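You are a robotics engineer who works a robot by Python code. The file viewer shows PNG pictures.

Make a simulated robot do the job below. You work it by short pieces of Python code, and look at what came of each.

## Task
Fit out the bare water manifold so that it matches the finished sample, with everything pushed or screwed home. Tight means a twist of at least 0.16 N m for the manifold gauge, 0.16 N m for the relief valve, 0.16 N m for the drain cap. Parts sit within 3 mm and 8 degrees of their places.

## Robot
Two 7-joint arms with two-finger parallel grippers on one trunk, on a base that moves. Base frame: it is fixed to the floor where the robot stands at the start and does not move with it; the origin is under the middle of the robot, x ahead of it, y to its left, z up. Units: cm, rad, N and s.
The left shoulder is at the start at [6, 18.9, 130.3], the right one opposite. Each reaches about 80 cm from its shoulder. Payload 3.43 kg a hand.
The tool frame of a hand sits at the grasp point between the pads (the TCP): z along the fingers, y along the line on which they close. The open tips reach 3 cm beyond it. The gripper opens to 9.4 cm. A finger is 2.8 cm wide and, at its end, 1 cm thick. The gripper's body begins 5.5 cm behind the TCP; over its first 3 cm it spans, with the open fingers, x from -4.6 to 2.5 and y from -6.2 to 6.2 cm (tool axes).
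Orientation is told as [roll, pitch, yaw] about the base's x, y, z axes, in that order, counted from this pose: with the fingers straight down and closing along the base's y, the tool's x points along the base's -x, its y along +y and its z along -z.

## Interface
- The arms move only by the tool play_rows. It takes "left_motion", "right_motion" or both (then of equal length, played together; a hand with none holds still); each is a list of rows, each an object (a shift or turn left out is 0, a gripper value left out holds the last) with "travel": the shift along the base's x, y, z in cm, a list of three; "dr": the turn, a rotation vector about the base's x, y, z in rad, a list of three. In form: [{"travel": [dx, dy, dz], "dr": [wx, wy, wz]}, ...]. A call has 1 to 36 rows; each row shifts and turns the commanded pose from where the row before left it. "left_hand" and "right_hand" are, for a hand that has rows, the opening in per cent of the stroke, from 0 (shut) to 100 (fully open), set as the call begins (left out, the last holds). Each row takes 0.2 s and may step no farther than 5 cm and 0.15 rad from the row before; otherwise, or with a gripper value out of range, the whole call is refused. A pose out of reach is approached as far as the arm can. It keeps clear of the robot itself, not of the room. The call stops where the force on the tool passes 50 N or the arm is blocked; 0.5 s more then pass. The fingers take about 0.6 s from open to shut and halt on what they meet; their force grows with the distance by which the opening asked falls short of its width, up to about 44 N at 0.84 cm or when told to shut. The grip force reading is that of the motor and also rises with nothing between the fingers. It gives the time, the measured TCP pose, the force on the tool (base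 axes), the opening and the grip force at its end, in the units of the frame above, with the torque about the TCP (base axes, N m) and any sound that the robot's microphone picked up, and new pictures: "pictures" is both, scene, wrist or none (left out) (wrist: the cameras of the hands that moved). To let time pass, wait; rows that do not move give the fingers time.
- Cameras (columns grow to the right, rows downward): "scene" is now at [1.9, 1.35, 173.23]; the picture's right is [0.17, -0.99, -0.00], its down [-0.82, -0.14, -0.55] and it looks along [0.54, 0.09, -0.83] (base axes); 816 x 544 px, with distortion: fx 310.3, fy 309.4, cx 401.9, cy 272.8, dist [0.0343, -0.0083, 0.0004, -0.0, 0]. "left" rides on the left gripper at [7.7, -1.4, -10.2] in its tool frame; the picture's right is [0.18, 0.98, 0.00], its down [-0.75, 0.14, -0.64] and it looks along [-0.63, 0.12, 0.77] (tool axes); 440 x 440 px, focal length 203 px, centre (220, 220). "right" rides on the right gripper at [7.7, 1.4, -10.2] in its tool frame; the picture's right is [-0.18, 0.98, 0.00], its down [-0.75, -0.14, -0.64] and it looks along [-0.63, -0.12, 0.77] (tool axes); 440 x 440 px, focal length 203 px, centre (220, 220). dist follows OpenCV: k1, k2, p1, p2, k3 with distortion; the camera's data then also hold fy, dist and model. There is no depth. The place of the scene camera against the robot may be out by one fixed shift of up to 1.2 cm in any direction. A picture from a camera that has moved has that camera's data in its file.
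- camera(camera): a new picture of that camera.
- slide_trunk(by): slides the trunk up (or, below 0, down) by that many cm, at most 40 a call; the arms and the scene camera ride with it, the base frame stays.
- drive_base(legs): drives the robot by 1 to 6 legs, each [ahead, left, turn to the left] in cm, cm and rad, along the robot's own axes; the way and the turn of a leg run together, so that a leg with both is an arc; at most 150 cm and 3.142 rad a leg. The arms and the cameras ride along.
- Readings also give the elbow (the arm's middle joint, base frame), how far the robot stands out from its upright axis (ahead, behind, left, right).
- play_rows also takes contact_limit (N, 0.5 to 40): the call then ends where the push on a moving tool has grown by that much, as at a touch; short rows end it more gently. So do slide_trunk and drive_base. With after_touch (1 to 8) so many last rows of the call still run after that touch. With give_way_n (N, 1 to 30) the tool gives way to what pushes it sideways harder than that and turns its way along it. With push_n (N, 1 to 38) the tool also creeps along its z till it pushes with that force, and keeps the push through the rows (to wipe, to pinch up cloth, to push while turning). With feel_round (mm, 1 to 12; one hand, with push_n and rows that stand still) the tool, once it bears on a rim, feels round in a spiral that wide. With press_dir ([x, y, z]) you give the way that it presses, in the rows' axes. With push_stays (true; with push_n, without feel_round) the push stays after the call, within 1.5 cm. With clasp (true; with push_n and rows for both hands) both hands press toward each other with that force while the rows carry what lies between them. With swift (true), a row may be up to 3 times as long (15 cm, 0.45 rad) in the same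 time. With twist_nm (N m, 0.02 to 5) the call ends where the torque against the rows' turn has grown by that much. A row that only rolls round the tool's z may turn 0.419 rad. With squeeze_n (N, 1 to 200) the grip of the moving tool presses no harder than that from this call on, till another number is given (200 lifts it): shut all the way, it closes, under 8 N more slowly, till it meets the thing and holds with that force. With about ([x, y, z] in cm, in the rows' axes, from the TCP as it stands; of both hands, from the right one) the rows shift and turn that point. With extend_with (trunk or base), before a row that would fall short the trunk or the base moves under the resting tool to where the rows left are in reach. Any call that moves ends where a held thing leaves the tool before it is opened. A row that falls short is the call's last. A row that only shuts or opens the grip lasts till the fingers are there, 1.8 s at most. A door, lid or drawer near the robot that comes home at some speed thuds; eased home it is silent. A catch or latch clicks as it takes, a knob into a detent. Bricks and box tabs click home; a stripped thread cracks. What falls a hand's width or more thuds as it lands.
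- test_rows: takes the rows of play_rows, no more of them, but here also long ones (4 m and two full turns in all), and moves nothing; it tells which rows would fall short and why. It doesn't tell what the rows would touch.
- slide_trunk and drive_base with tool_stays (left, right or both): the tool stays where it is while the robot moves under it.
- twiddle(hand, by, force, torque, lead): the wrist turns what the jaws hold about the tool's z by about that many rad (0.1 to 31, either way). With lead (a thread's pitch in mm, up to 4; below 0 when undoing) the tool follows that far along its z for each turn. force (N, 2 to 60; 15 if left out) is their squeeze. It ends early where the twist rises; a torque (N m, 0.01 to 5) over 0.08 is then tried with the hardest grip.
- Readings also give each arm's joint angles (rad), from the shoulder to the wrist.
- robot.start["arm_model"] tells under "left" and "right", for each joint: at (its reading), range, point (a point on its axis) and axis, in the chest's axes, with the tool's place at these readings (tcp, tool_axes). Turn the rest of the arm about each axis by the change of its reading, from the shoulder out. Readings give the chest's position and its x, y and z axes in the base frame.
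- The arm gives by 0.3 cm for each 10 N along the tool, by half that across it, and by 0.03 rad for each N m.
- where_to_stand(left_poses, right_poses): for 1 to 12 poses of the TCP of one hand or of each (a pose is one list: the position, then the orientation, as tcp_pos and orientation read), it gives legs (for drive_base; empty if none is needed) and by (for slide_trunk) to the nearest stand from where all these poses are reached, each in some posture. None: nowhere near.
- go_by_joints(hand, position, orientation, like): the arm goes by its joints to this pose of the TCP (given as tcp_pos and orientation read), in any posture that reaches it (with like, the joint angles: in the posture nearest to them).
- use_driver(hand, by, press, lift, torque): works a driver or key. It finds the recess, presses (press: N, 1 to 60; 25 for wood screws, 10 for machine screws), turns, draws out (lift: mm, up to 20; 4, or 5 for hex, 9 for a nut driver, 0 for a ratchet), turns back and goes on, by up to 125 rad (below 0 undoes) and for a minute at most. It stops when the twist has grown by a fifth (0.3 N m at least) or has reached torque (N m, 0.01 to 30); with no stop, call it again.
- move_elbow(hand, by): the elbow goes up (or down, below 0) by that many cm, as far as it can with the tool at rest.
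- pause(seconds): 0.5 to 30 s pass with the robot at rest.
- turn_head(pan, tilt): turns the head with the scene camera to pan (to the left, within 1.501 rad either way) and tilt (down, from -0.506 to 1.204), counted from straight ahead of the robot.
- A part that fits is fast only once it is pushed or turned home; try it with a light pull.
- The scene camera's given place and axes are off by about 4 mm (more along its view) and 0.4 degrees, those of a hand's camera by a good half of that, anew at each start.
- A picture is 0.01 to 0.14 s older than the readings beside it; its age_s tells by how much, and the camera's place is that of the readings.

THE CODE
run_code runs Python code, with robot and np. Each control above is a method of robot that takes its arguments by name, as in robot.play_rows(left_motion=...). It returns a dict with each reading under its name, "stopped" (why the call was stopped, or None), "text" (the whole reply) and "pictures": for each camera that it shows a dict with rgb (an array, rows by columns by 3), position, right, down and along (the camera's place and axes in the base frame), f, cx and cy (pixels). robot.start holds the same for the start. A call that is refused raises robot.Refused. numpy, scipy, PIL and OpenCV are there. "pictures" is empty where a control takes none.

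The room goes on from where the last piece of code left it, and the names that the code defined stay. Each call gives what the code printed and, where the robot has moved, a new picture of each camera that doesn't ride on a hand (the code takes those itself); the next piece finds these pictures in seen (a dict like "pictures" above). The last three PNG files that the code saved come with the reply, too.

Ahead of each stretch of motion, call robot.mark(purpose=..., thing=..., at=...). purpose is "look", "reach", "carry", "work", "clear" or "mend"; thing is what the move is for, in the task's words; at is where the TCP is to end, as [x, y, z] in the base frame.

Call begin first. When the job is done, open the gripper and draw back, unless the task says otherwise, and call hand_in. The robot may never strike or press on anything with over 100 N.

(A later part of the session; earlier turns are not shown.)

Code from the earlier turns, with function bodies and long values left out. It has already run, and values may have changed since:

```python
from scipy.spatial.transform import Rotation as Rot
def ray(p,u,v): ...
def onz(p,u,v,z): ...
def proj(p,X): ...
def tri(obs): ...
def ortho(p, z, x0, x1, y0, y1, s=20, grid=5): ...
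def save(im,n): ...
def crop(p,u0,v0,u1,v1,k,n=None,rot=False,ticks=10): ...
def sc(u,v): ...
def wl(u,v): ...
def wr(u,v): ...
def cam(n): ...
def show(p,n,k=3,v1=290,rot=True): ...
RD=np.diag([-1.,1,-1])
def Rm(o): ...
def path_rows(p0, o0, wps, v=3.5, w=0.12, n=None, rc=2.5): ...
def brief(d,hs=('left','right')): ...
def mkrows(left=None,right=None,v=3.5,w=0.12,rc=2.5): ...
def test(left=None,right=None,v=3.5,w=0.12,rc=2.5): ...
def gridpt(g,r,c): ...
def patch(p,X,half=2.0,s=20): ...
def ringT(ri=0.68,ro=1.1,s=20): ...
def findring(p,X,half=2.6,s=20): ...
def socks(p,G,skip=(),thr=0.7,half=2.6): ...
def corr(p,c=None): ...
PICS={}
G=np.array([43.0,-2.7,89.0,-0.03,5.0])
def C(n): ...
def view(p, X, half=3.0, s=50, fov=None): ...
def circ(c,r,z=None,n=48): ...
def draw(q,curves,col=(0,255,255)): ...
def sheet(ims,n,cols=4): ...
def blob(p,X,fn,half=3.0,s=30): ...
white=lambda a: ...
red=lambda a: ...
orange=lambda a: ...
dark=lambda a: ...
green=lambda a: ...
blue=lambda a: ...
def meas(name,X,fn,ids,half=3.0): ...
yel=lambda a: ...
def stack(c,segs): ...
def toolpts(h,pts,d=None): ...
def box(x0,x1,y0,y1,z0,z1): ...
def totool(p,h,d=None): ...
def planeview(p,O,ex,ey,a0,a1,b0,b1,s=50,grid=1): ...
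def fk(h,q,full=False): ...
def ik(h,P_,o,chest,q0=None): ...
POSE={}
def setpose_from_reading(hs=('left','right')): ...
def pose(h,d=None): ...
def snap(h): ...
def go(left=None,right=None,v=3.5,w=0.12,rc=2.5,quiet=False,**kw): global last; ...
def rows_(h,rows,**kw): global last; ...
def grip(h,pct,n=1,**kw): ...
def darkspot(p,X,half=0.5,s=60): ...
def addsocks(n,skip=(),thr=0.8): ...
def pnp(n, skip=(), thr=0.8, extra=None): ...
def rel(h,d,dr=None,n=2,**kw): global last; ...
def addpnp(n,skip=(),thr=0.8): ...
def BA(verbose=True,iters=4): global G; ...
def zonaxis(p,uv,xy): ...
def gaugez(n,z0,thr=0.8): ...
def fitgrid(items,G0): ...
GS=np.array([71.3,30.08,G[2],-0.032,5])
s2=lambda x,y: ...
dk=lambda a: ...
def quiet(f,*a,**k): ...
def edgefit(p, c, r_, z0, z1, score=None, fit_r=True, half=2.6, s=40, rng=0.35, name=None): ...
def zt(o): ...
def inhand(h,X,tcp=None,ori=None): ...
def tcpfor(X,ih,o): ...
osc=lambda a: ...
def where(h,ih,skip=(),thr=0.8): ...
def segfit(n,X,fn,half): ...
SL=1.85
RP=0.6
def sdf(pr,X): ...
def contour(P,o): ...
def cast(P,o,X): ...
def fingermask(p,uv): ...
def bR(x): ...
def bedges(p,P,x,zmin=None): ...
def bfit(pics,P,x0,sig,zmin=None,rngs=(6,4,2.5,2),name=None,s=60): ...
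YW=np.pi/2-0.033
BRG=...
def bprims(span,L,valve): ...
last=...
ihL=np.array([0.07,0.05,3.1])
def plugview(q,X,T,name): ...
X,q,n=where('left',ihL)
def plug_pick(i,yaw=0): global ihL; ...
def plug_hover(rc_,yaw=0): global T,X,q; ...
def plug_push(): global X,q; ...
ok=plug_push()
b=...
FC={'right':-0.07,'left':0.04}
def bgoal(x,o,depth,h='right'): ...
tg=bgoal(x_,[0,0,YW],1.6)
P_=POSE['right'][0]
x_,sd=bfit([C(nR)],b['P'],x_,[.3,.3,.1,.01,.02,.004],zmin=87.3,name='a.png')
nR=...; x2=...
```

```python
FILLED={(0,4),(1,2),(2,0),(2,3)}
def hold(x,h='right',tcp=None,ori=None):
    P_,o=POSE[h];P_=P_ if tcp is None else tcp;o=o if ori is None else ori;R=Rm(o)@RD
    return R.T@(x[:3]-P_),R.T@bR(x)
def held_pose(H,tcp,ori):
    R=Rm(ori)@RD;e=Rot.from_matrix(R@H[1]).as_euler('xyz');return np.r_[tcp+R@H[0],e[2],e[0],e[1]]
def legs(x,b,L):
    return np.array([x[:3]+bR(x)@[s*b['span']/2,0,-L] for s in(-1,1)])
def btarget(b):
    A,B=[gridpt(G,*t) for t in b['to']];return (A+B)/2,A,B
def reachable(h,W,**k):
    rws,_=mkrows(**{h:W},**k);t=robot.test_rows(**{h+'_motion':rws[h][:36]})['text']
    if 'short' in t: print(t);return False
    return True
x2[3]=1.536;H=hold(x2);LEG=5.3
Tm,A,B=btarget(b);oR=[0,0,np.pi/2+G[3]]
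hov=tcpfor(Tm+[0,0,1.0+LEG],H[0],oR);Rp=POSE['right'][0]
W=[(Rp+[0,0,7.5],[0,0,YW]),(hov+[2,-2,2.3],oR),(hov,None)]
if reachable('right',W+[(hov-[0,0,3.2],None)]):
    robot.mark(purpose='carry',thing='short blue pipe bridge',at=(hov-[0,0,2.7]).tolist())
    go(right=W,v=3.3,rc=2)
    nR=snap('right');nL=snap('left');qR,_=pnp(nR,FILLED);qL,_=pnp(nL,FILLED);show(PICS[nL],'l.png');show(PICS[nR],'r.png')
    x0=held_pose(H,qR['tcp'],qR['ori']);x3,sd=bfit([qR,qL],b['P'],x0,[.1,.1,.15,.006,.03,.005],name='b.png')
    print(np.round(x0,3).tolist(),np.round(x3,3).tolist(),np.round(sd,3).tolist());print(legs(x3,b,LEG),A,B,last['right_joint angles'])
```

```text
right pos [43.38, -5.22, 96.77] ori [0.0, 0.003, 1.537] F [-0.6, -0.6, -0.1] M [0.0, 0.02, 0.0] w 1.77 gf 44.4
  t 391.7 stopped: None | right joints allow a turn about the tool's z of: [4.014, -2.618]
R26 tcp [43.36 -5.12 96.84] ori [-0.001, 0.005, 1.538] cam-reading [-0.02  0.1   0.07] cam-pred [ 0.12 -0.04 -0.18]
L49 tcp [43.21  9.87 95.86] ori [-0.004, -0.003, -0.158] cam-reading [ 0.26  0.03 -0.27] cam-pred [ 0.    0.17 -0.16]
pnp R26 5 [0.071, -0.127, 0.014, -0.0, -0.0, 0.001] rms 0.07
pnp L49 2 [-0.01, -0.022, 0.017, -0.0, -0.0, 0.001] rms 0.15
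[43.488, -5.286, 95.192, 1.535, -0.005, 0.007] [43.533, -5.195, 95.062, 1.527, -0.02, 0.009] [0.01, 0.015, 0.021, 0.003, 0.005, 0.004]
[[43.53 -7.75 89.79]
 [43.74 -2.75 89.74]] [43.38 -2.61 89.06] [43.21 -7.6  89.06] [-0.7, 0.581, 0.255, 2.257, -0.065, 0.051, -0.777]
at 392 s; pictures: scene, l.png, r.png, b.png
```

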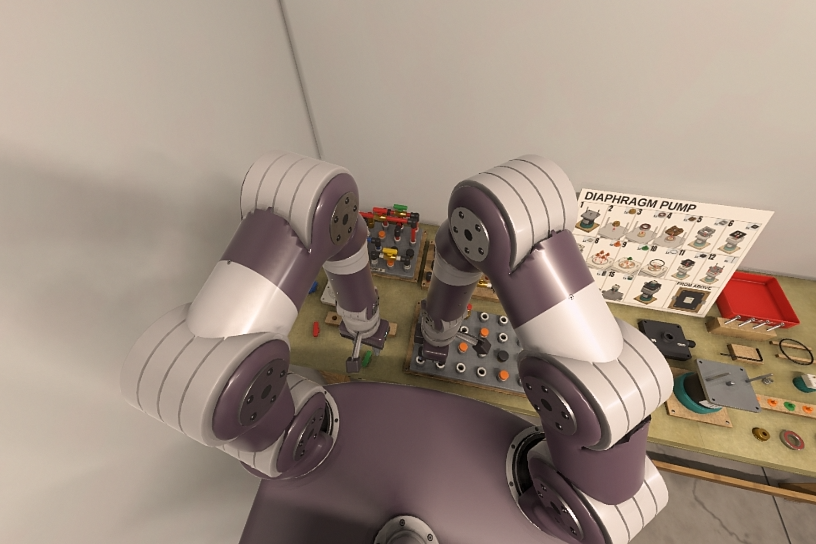

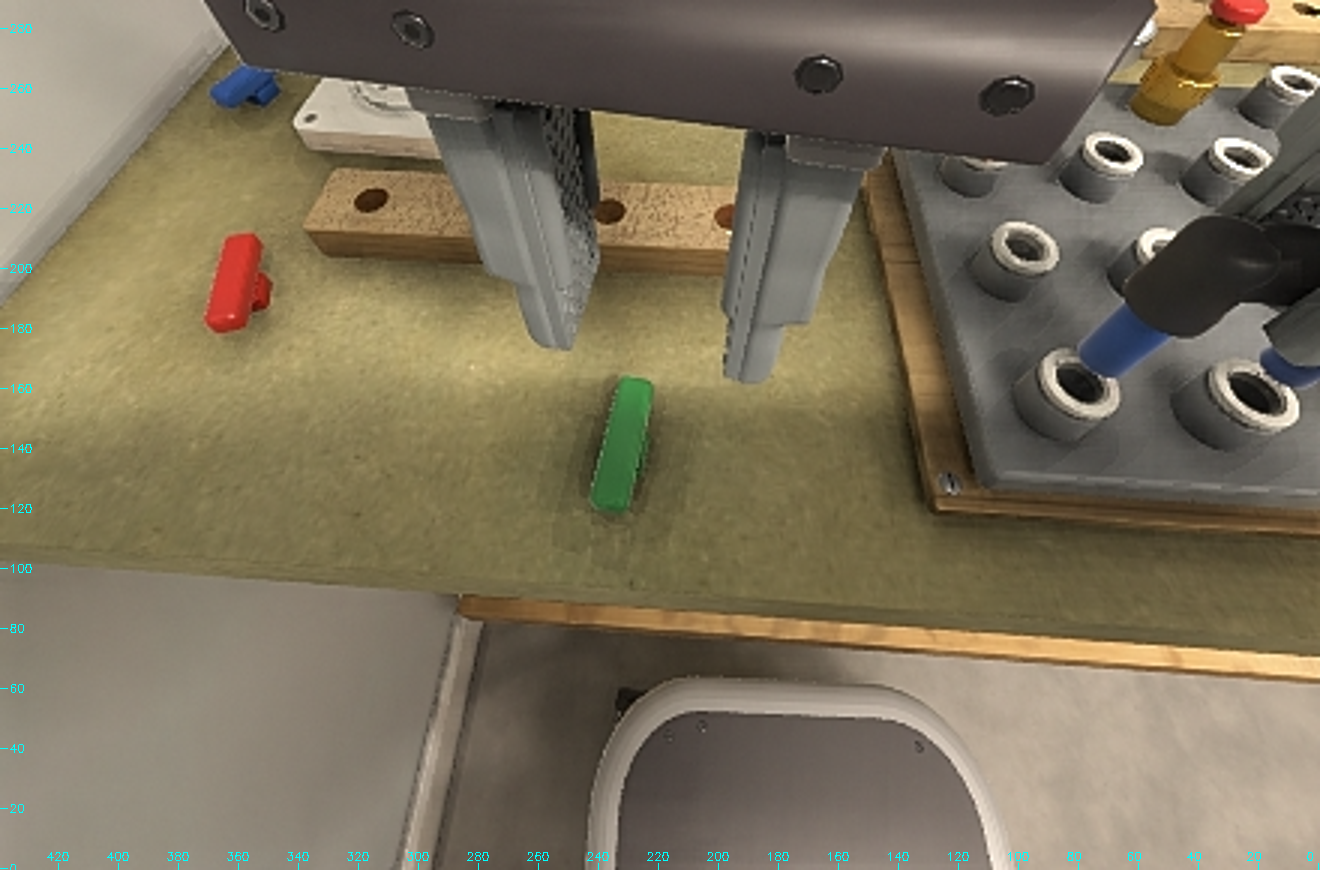

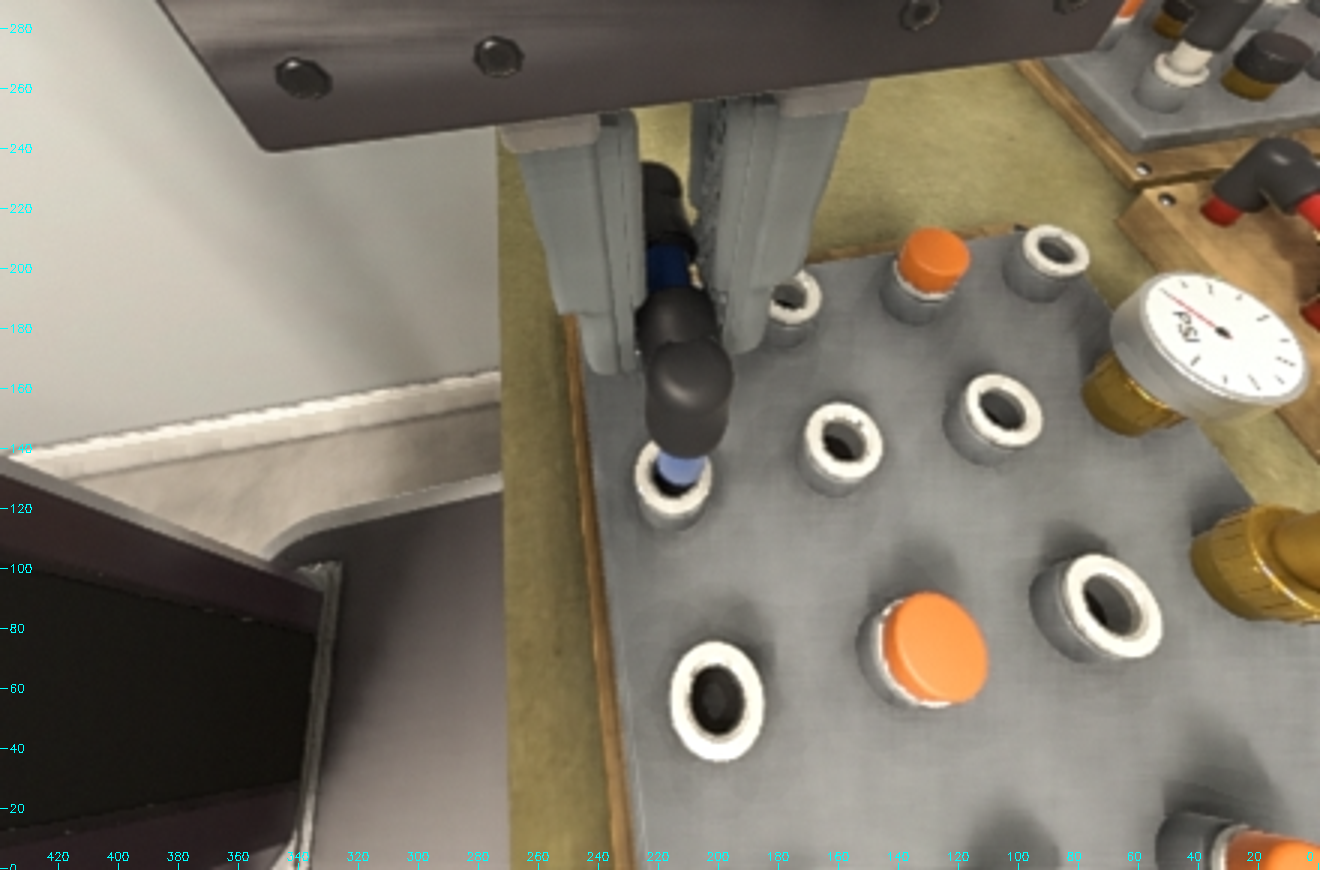

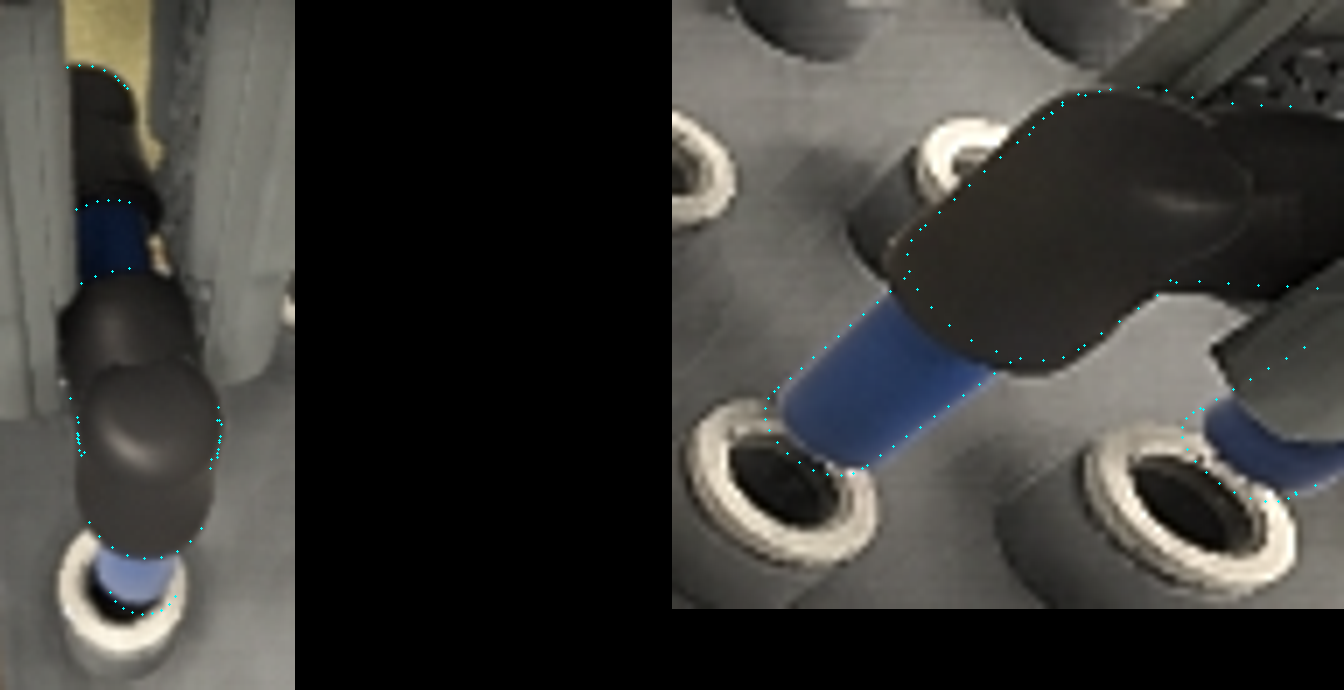

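```python
SV=2.03
def bprims(span,L,valve):
    a=span/2;P=[]
    for s in(-1,1):
        P+=[('s',np.array([s*a,0,0.15]),None,0.87,0),('c',np.array([s*a,0,0.]),np.array([s*(a-SL),0,0.]),0.87,0),('c',np.array([s*a,0,0.4]),np.array([s*a,0,-SV]),0.87,0),('c',np.array([s*a,0,-SV]),np.array([s*a,0,-L]),RP,1)]
    P.append(('c',np.array([-a+SL,0,0.]),np.array([a-SL,0,0.]),RP,1))
    if valve: P+=[('c',np.array([-1.8,0,0.]),np.array([1.8,0,0.]),0.9,2),('c',np.array([-.8,0,0.]),np.array([.8,0,0.]),0.97,2),('c',np.array([0,0,0.]),np.array([0,0,1.3]),0.68,2)]
    return P
for bb in BRG.values(): bb['L']=4.95+2.4*bb['lv'];bb['P']=bprims(bb['span'],bb['L'],bb['valve'])
LEG=b['L']
x3,sd=bfit([qR,qL],b['P'],x0,[.1,.1,.15,.004,.03,.004],name='a.png');print(np.round(x3,3).tolist(),legs(x3,b,LEG).mean(0)-Tm)
x4,sd=bfit([qR],b['P'],x0,[.1,.1,.05,.004,.03,.004]);print(np.round(x4,3).tolist(),legs(x4,b,LEG).mean(0)-Tm)
H=hold(x3,tcp=qR['tcp'],ori=qR['ori']);e=Tm-legs(x3,b,LEG).mean(0)
rel('right',[0.8*e[0],0.8*e[1],e[2]+0.35])
nR=snap('right');nL=snap('left');qR,_=pnp(nR,FILLED);qL,_=pnp(nL,FILLED|{(0,0),(0,1)})
x0=held_pose(H,qR['tcp'],qR['ori']);x3,sd=bfit([qR,qL],b['P'],x0,[.1,.1,.15,.004,.02,.004],name='b.png');print(np.round(x3,3).tolist(),legs(x3,b,LEG).mean(0)-Tm,legs(x0,b,LEG).mean(0)-Tm)
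```

```text
[43.542, -5.136, 95.02, 1.531, -0.004, 0.01] [ 0.26 -0.08  1.01]
[43.505, -5.203, 95.158, 1.535, -0.007, 0.006] [ 0.24 -0.13  1.15]
right pos [43.32, -5.26, 96.33] ori [-0.002, 0.003, 1.539] F [-0.4, 0.2, -0.7] M [0.0, -0.02, 0.0] w 1.77 gf 45.0
  t 392.4 stopped: None | right joints allow a turn about the tool's z of: [6.283, -4.887]
R27 tcp [43.12 -5.02 96.2 ] ori [-0.001, 0.005, 1.54] cam-reading [-0.2   0.24 -0.13] cam-pred [-0.03  0.04  0.02]
L50 tcp [43.21  9.87 95.86] ori [-0.004, -0.003, -0.158] cam-reading [ 0.26  0.03 -0.26] cam-pred [0. 0. 0.]
pnp R27 5 [0.1, -0.215, 0.018, -0.0, -0.0, -0.0] rms 0.07
pnp L50 2 [-0.006, -0.022, 0.012, -0.0, -0.0, 0.001] rms 0.16
[43.344, -5.119, 94.37, 1.529, -0.005, 0.012] [ 0.07 -0.07  0.36] [ 0.06 -0.07  0.37]
at 392 s; pictures: scene, a.png, b.png
```

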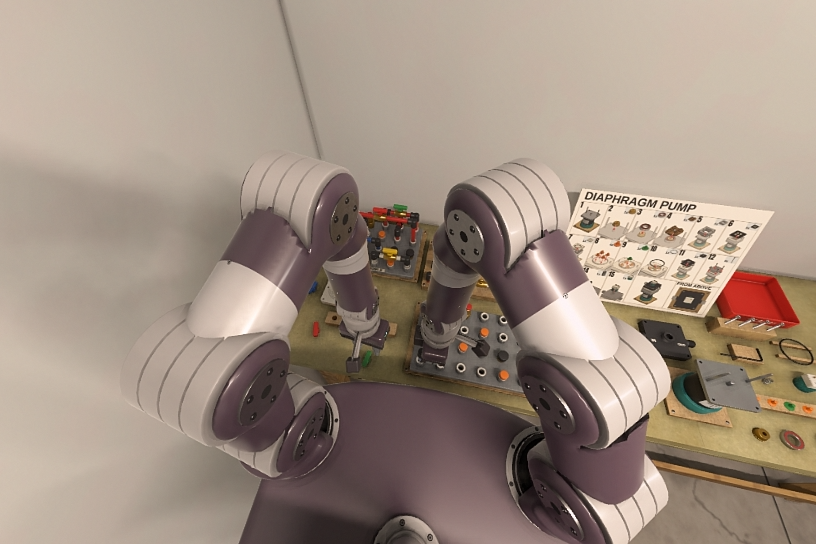

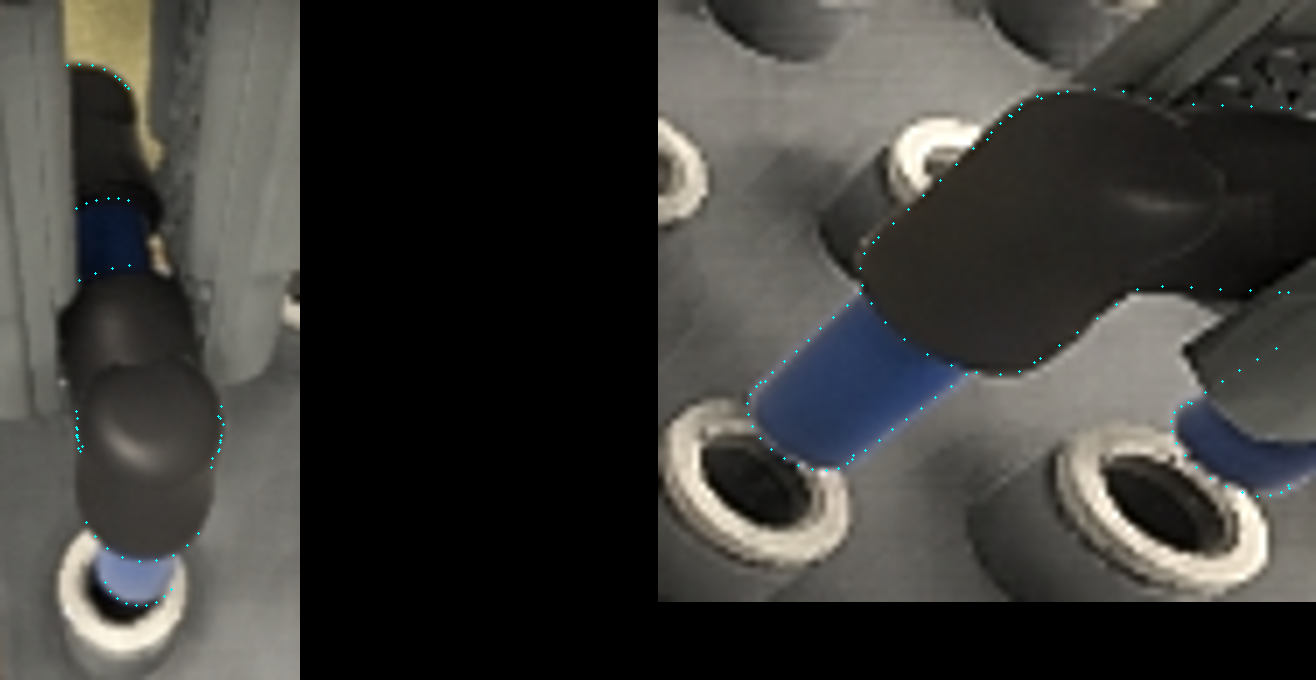

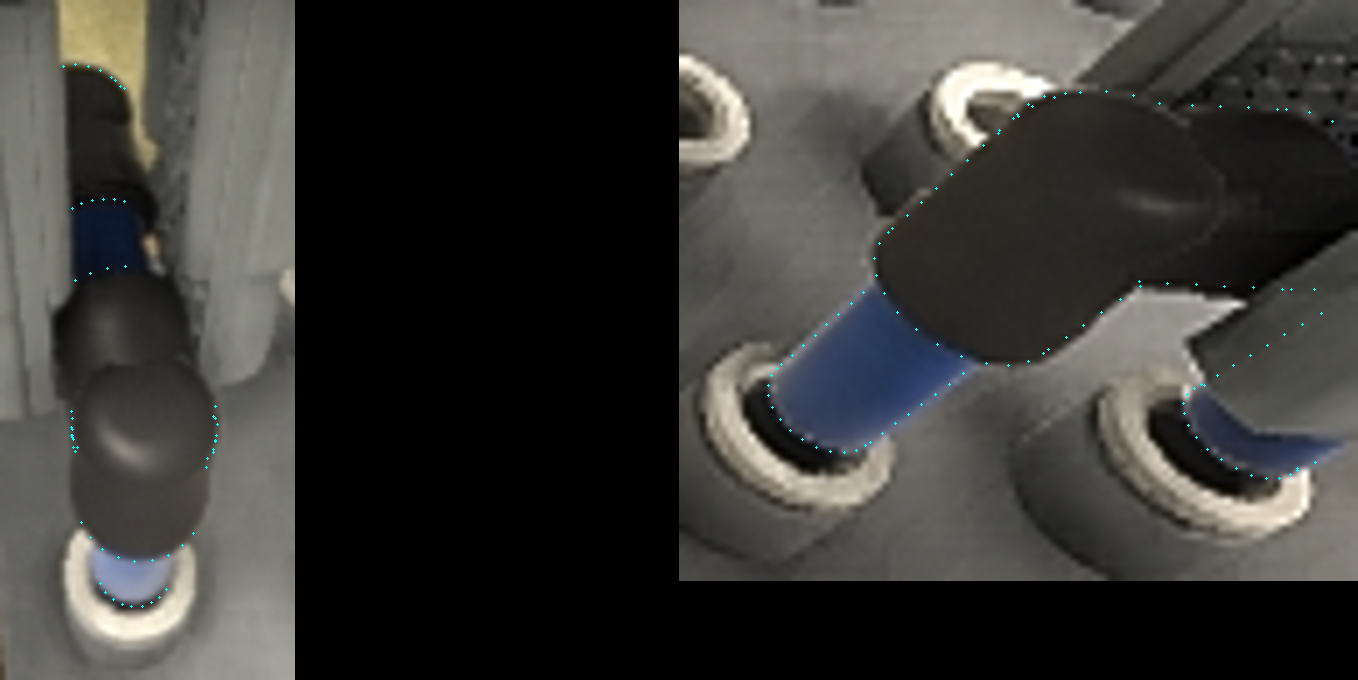

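```python
e=Tm-legs(x3,b,LEG).mean(0)
robot.mark(purpose='work',thing='short blue pipe bridge',at=(qR['tcp']+[0,0,-2]).tolist())
rows_('right',[{'travel':[0.85*e[0],0.85*e[1],-0.1]}]+[{'travel':[0,0,-0.25]}]*13,contact_limit=22);setpose_from_reading(['right'])
nR=snap('right');nL=snap('left');FILLED|={(0,0),(0,1)};qR,_=pnp(nR,FILLED);qL,_=pnp(nL,FILLED)
x0=held_pose(H,qR['tcp'],qR['ori']);x3,sd=bfit([qR,qL],b['P'],x0,[.1,.1,.3,.004,.02,.02],zmin=89.3,name='b.png');print(np.round(x0,3).tolist(),np.round(x3,3).tolist())
# the sample's bridges, for their seated heights
p2,p1=C('L2'),C('L1')
for k in('bs','bp','wp','rl'):
    bb=BRG[k];A_,B_=[gridpt(GS,*t) for t in bb['to']];m=(A_+B_)/2
    xs,sd=bfit([p2,p1,C('S2')],bb['P'],[m[0],m[1],92.5+2.4*bb['lv'],YW if bb['to'][0][0]==bb['to'][1][0] else -0.033,0,0],[.2,.2,.4,.005,.005,.005],zmin=89.3,rngs=(3,2,1.5));print('sample',k,np.round(xs[:3],2),np.round(m,2))
```

```text
right pos [43.17, -5.23, 94.25] ori [-0.004, 0.0, 1.537] F [0.6, -1.2, -0.1] M [0.1, -0.19, 0.06] w 1.77 gf 43.2
  t 395.4 stopped: stopped in row 13 (right hand): the force on the tool changed by as much as was asked; the commanded pose now lies on the row's line, as far along as the tool got | right joints allow a turn about the tool's z of: [6.283, -4.887] / heard: snap / stopped in row 13 (right hand): the force on the tool changed by as much as was asked; the commanded pose now lies on the row's line, as far along as the tool got
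R28 tcp [43.08 -5.06 94.38] ori [-0.008, 0.001, 1.54] cam-reading [-0.09  0.17  0.13] cam-pred [-0.09  0.17  0.13]
L51 tcp [43.19  9.85 95.87] ori [-0.004, -0.003, -0.158] cam-reading [ 0.25  0.03 -0.27] cam-pred [-0.02 -0.02  0.01]
pnp R28 5 [0.101, -0.169, -0.098, -0.0, 0.0, -0.001] rms 0.07
pnp L51 2 [0.006, -0.026, 0.013, -0.0, -0.0, 0.001] rms 0.17
[43.31, -5.112, 92.448, 1.532, -0.01, 0.006] [43.323, -5.078, 92.414, 1.531, -0.013, 0.014]
sample bs [71.34 27.47 92.42] [71.22 27.58 89.1 ]
sample bp [76.08 19.84 92.37] [75.98 19.93 89.1 ]
sample wp [76.11 19.84 94.92] [75.98 19.93 89.1 ]
sample rl [80.91 14.67 97.58] [80.81 14.77 89.1 ]
at 395 s; pictures: scene, b.png
```

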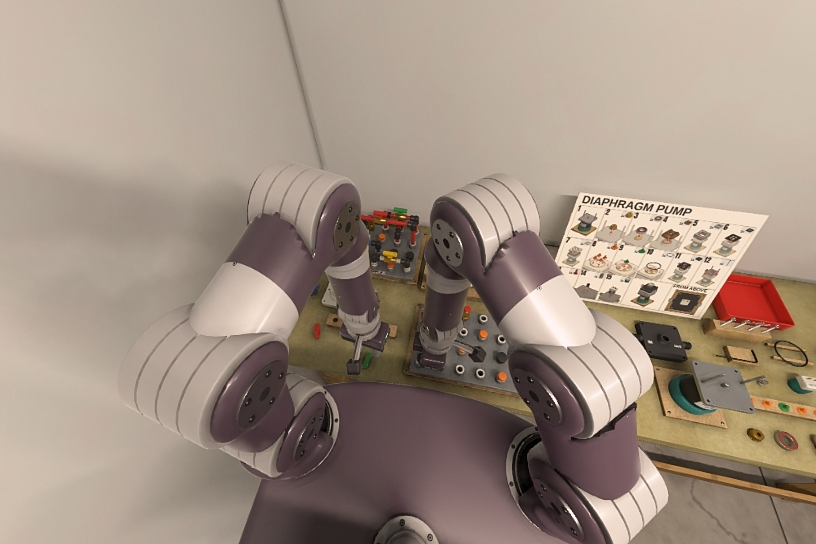

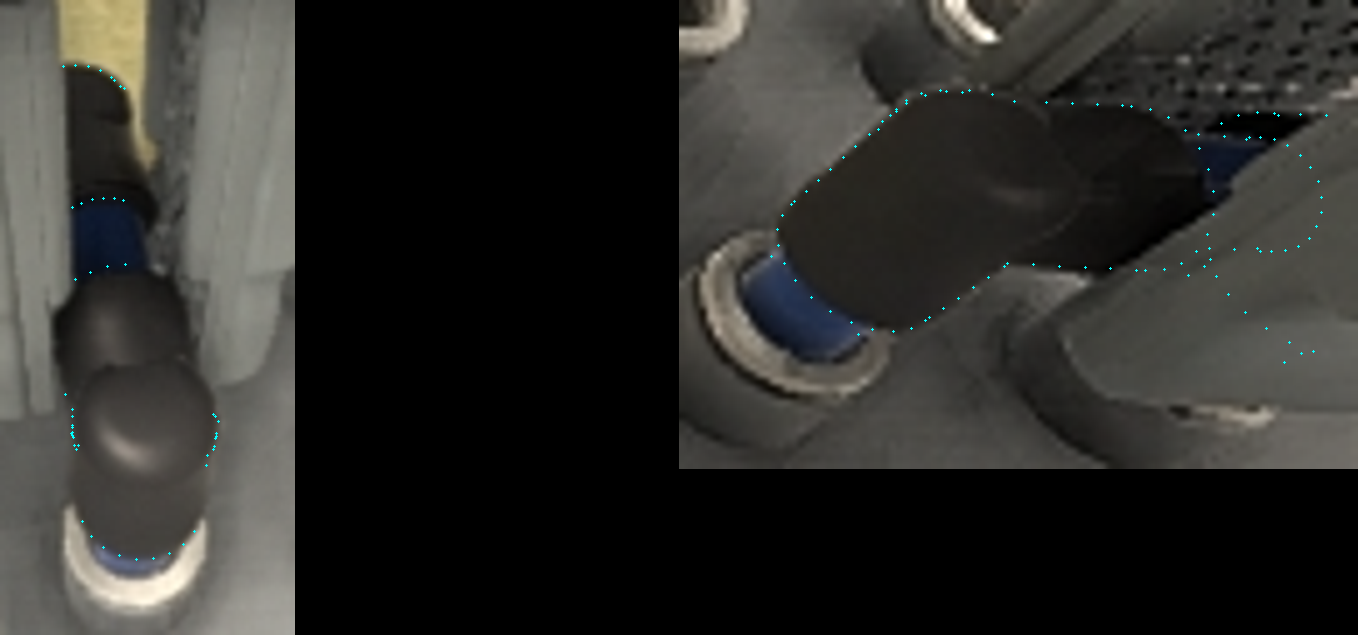

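```python
ZR=[90.4,92.95,95.5];ZS=[92.42,94.95,97.55]
for bb in BRG.values(): bb['L']=4.95+2.56*bb['lv'];bb['P']=bprims(bb['span'],bb['L'],bb['valve'])
for k in('wv','rs','bp','rv','bv','wp','rl'):
    bb=BRG[k];x0=bb['pose'].copy();x0[2]=ZR[bb['lv']];x0[4:]=0
    bb['pose'],sd=bfit([C('R2'),C('R3')],bb['P'],x0,[.3,.3,.02,.005,.01,.003],zmin=87.4,rngs=(3,2,1.5));print(k,np.round(bb['pose'],3).tolist())
NAMES={'bs':'short blue pipe bridge','bp':'plain blue pipe bridge','rs':'short red pipe bridge','wv':'white valve bridge','wp':'plain white pipe bridge','rv':'red valve bridge','bv':'blue valve bridge','rl':'long red valve bridge'}
def release(h,pct,thing,skip):
    robot.mark(purpose='clear',thing=thing,at=(POSE[h][0]+[0,0,4]).tolist())
    grip(h,pct);n=snap(h);q,d=quiet(pnp,n,skip);POSE[h]=(q['tcp'].copy(),q['ori'].copy())
def b_pick(k,depth=1.7,ztrav=100.0,o=None,via=None):
    global b,H,key,oP
    b=BRG[k];key=k;x=b['pose'];oP=o=[0,0,YW] if o is None else o
    tg=bgoal(x,o,depth);up=-zt(o);Rp=POSE['right'][0]
    W=[([Rp[0],Rp[1],ztrav],None)]+(via or [])+[(tg+up*(max(ztrav,tg[2]+6)-tg[2]),o),(tg+up*2.8,None)]
    if not reachable('right',W+[(tg,None)],rc=2.5): return False
    robot.mark(purpose='reach',thing=NAMES[k],at=tg.tolist())
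    go(right=W,rc=2.5,v=3.8)
    n=snap('right');x1,sd=bfit([C(n)],b['P'],x,[.3,.3,.08,.008,.015,.003],zmin=87.4,name='a.png');print(np.round(x1,3).tolist())
    if np.linalg.norm(x1[:2]-x[:2])>0.6 or sd[0]>0.04: print('CHECK',sd);show(PICS[n],'r.png');return False
    tg=bgoal(x1,o,depth);d=tg-POSE['right'][0];dl=d-up*(d@up)
    rel('right',d-0.15*dl,n=3)
    n=snap('right');x1,sd=bfit([C(n)],b['P'],x1,[.3,.3,.08,.008,.015,.003],zmin=87.4,name='a.png');ih=inhand('right',x1[:3]);print(np.round(x1,3).tolist(),'in hand',ih)
    ey=ih[1]-FC['right']
    if abs(ey)>0.3 or sd[0]>0.04: print('CHECK',sd);show(PICS[n],'r.png');return False
    if abs(ey)>0.1: rel('right',(Rm(o)@RD)[:,1]*ey*0.9,n=1)
    grip('right',3)
    n=snap('right');x0=x1.copy();x0[:3]=toolpts('right',[ih[0],FC['right'],ih[2]])
    x2,sd=bfit([C(n)],b['P'],x0,[.1,.1,.05,.004,.02,.003],zmin=87.4,name='a.png');H=hold(x2);print(np.round(x2,3).tolist(),'held',H[0])
    return 1.0<last['right_width']<2.2
def b_measure(name='b.png',sz=0.05,zmin=None,useL=False,sp=.003):
    global H,xb,qR
    n=snap('right');qR,_=pnp(n,FILLED|set(b['to']));x0=held_pose(H,qR['tcp'],qR['ori']);pics=[qR]
    if useL: pics.append(pnp(snap('left'),FILLED|set(b['to']))[0])
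    xb,sd=bfit(pics,b['P'],x0,[.08,.08,sz,.003,.02,sp],name=name,zmin=zmin);H=hold(xb,tcp=qR['tcp'],ori=qR['ori'])
    Tm,A,B=btarget(b);lg=legs(xb,b,b['L'])
    if np.linalg.norm(lg[0]-A)>np.linalg.norm(lg[0]-B): A,B=B,A
    print('pose',np.round(xb,3).tolist(),'sd roll',round(sd[4],3),'legs off',lg[0]-A,lg[1]-B);return Tm-lg.mean(0),n
def b_carry(yaw,ztip=94.2,via=None,pitchroll=(0,0)):
    # ztip: height of the leg ends on the way
    Tm,A,B=btarget(b);Rp,o0=POSE['right']
    xnow=held_pose(H,Rp,o0);dy=yaw-xnow[3]
    o=Rot.from_matrix(Rm([0,0,yaw])@H[1].T@RD).as_euler('xyz')
    hov=tcpfor(Tm+[0,0,1.1+b['L']],H[0],o);zt_=ztip+b['L']+(Rp[2]-xnow[2])
    W=[([Rp[0],Rp[1],Rp[2]+2.6],None),([Rp[0],Rp[1],zt_],None)]+[([v_[0],v_[1],zt_],o) for v_ in (via or [])]+[([hov[0],hov[1],max(zt_,hov[2]+1)],o),(hov,None)]
    if not reachable('right',W+[(hov-[0,0,3.0],None)],rc=2): return False
    robot.mark(purpose='carry',thing=NAMES[key],at=(hov-[0,0,2.7]).tolist())
    go(right=W,v=3.3,rc=2)
    e,n=b_measure();show(PICS[n],'r.png');return e
def b_push(e,lim=22):
    global FILLED
    Tm,A,B=btarget(b);want=np.arctan2(*(A-B)[1::-1]);dy=(want-xb[3]+np.pi/2)%np.pi-np.pi/2
    dr=[0,0,dy] if abs(dy)*b['span']/2>0.03 else None
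    rel('right',[0.8*e[0],0.8*e[1],e[2]+0.35],dr)
    e,n=b_measure()
    if np.linalg.norm(e[:2])>0.22: print('CHECK');return False
    dy=(want-xb[3]+np.pi/2)%np.pi-np.pi/2
    robot.mark(purpose='work',thing=NAMES[key],at=(qR['tcp']+[0,0,-2]).tolist())
    rows_('right',[{'travel':[0.85*e[0],0.85*e[1],-0.1],'dr':[0,0,0.8*dy if abs(dy)*b['span']/2>0.03 else 0]}]+[{'travel':[0,0,-0.25]}]*14,contact_limit=lim);setpose_from_reading(['right']);txt=last['text']
    b_measure('c.png',sz=0.15,zmin=89.3,sp=0.01);ok='snap' in txt and abs(xb[2]-ZS[b['lv']])<0.2
    print('HOME' if ok else 'NOT HOME',xb[2]-ZS[b['lv']])
    if ok: FILLED|=set(b['to'])
    return ok
POSE['right']=(qR['tcp'].copy(),qR['ori'].copy())
release('right',36,NAMES['bs'],FILLED)
if b_pick('bp',ztrav=99): e=b_carry(np.pi/2+G[3])
```

```text
wv [67.33, -16.317, 90.37, 1.538, 0.003, 0.0]
rs [67.719, -4.439, 90.398, 1.538, -0.002, -0.001]
bp [71.965, -8.045, 90.381, 1.537, 0.007, 0.001]
rv [71.441, -23.9, 92.927, 1.541, 0.001, -0.002]
bv [76.349, -8.156, 92.92, 1.536, 0.004, 0.001]
wp [75.802, -24.058, 92.92, 1.543, -0.017, -0.003]
rl [80.466, -16.743, 95.461, 1.535, -0.005, -0.003]
right pos [43.07, -5.14, 94.18] ori [0.002, 0.003, 1.539] F [-0.6, -0.1, 0.1] M [0.0, -0.03, 0.04] w 3.37 gf 0.0
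  t 396.0 stopped: None | right joints allow a turn about the tool's z of: [6.283, -4.887]
R29 tcp [43.21 -5.03 94.27] ori [0.002, 0.004, 1.538] cam-reading [0.14 0.11 0.09] cam-pred [ 0.03  0.2  -0.02]
right pos [72.12, -8.07, 94.99] ori [-0.001, -0.001, 1.534] F [-0.8, 0.0, 0.2] M [-0.05, 0.02, 0.0] w 3.37 gf 0.1
  t 399.0 stopped: None | right joints allow a turn about the tool's z of: [4.189, -1.745]
R30 tcp [72.02 -8.12 95.16] ori [-0.001, -0.0, 1.535] cam-reading [-0.1  -0.05  0.17] cam-pred [ 0.12 -0.08  0.28]
[71.959, -8.005, 90.335, 1.537, 0.002, 0.002]
right pos [72.02, -7.91, 91.74] ori [-0.003, -0.002, 1.534] F [-0.6, -0.2, -0.5] M [0.0, 0.01, 0.02] w 3.37 gf 0.0
  t 400.2 stopped: None | right joints allow a turn about the tool's z of: [4.189, -1.745]
R31 tcp [71.93 -7.88 91.7 ] ori [-0.002, 0.0, 1.533] cam-reading [-0.09  0.03 -0.04] cam-pred [ 0.02  0.14 -0.33]
[72.03, -7.894, 90.188, 1.537, -0.01, 0.002] in hand [ 0.01 -0.1   1.51]
right pos [72.02, -7.9, 91.75] ori [-0.001, -0.001, 1.534] F [0.0, -1.2, -0.4] M [0.03, 0.05, 0.06] w 1.15 gf 35.0
  t 400.7 stopped: None | right joints allow a turn about the tool's z of: [4.189, -1.745]
R32 tcp [71.93 -7.86 91.71] ori [-0.001, 0.0, 1.534] cam-reading [-0.09  0.04 -0.04] cam-pred [-0.    0.02  0.01]
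[72.001, -7.877, 90.185, 1.536, -0.017, 0.002] held [ 0.01 -0.07  1.52]
right pos [47.87, -12.87, 96.68] ori [0.016, -0.004, 1.533] F [-0.5, 0.3, -0.3] M [0.03, 0.05, 0.03] w 1.15 gf 34.4
  t 403.8 stopped: None | right joints allow a turn about the tool's z of: [5.585, -1.745]
R33 tcp [ 47.73 -12.83  96.75] ori [0.014, -0.006, 1.533] cam-reading [-0.14  0.04  0.07] cam-pred [-0.26 -0.07  0.12]
pnp R33 6 [0.092, -0.115, 0.043, -0.0, -0.0, -0.0] rms 0.15
pose [47.876, -12.955, 95.279, 1.535, -0.01, -0.003] sd roll 0.014 legs off [-0.13 -0.18  1.25] [-0.1  -0.17  1.28]
at 404 s; pictures: scene, a.png, b.png, r.png
```

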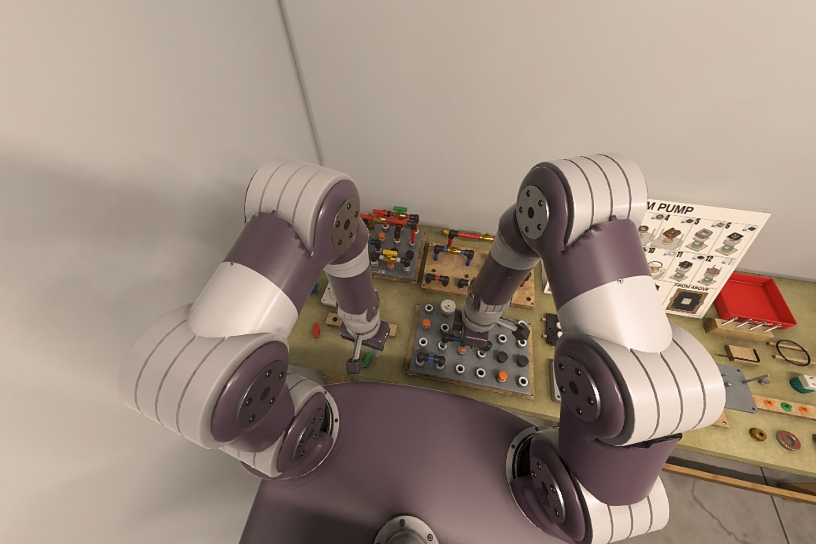

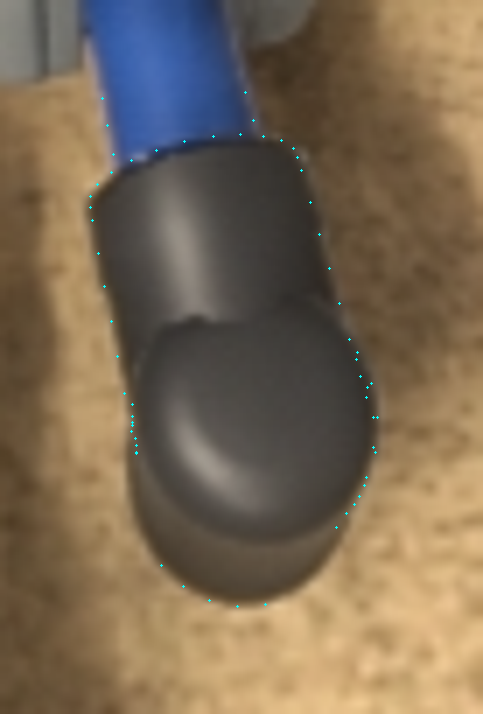

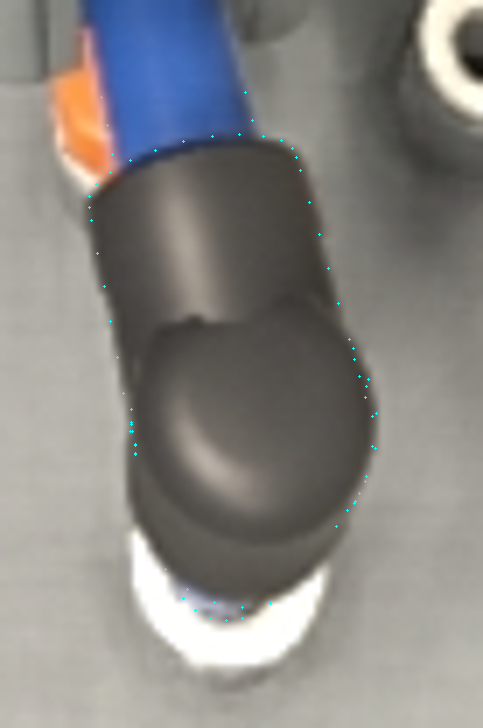

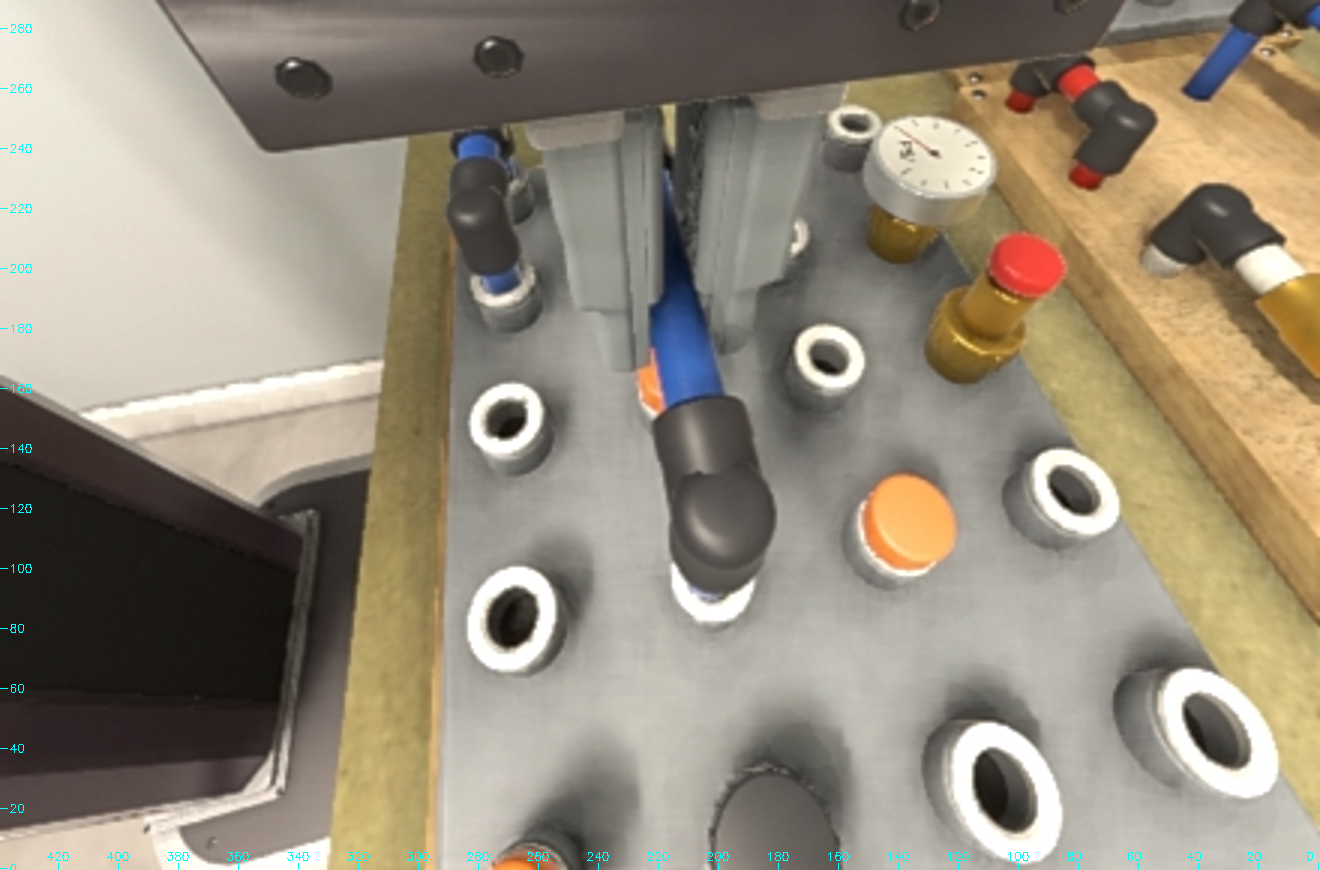

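```python
e,n=b_measure('a.png',sz=0.15,useL=True)
ok=b_push(e)
```

```text
R34 tcp [ 47.73 -12.83  96.75] ori [0.014, -0.006, 1.533] cam-reading [-0.14  0.04  0.07] cam-pred [0. 0. 0.]
pnp R34 6 [0.092, -0.114, 0.04, -0.0, -0.0, -0.0] rms 0.15
L52 tcp [43.18  9.83 95.84] ori [-0.004, -0.003, -0.158] cam-reading [ 0.26  0.02 -0.27] cam-pred [-0.01 -0.02 -0.03]
pnp L52 2 [0.021, -0.02, 0.004, -0.0, -0.0, 0.0] rms 0.03
pose [47.902, -12.927, 95.209, 1.532, -0.036, -0.003] sd roll 0.007 legs off [ 0.01 -0.15  1.19] [ 0.06 -0.15  1.22]
right pos [47.83, -12.76, 95.85] ori [0.018, -0.004, 1.533] F [0.9, -0.1, -0.8] M [0.0, 0.0, 0.04] w 1.15 gf 34.5
  t 404.4 stopped: None | right joints allow a turn about the tool's z of: [6.283, -1.745]
R35 tcp [ 47.73 -12.63  95.7 ] ori [0.015, -0.006, 1.532] cam-reading [-0.1   0.13 -0.15] cam-pred [ 0.03  0.08 -0.2 ]
pnp R35 4 [0.066, -0.161, 0.079, -0.0, -0.0, 0.0] rms 0.09
pose [47.856, -12.786, 94.213, 1.531, -0.034, -0.003] sd roll 0.011 legs off [-0.04 -0.01  0.19] [ 0.02 -0.01  0.22]
right pos [48.0, -12.66, 93.99] ori [0.008, -0.004, 1.538] F [1.4, -0.1, 3.3] M [-0.05, 0.01, -0.06] w 1.15 gf 34.4
  t 407.4 stopped: stopped in row 12 (right hand): the force on the tool changed by as much as was asked; the commanded pose now lies on the row's line, as far along as the tool got | right joints allow a turn about the tool's z of: [6.283, -1.745] / heard: snap / stopped in row 12 (right hand): the force on the tool changed by as much as was asked; the commanded pose now lies on the row's line, as far along as the tool got
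R36 tcp [ 47.95 -12.76  93.98] ori [0.008, -0.004, 1.537] cam-reading [-0.05 -0.1  -0.01] cam-pred [-0.05 -0.1  -0.01]
pnp R36 4 [0.014, -0.022, 0.022, 0.0, -0.0, 0.0] rms 0.06
pose [48.031, -12.789, 92.439, 1.537, -0.031, 0.004] sd roll 0.017 legs off [ 0.14 -0.05 -1.55] [ 0.14 -0.04 -1.59]
HOME 0.018596025268323046
at 407 s; pictures: scene, a.png, b.png, c.png
```

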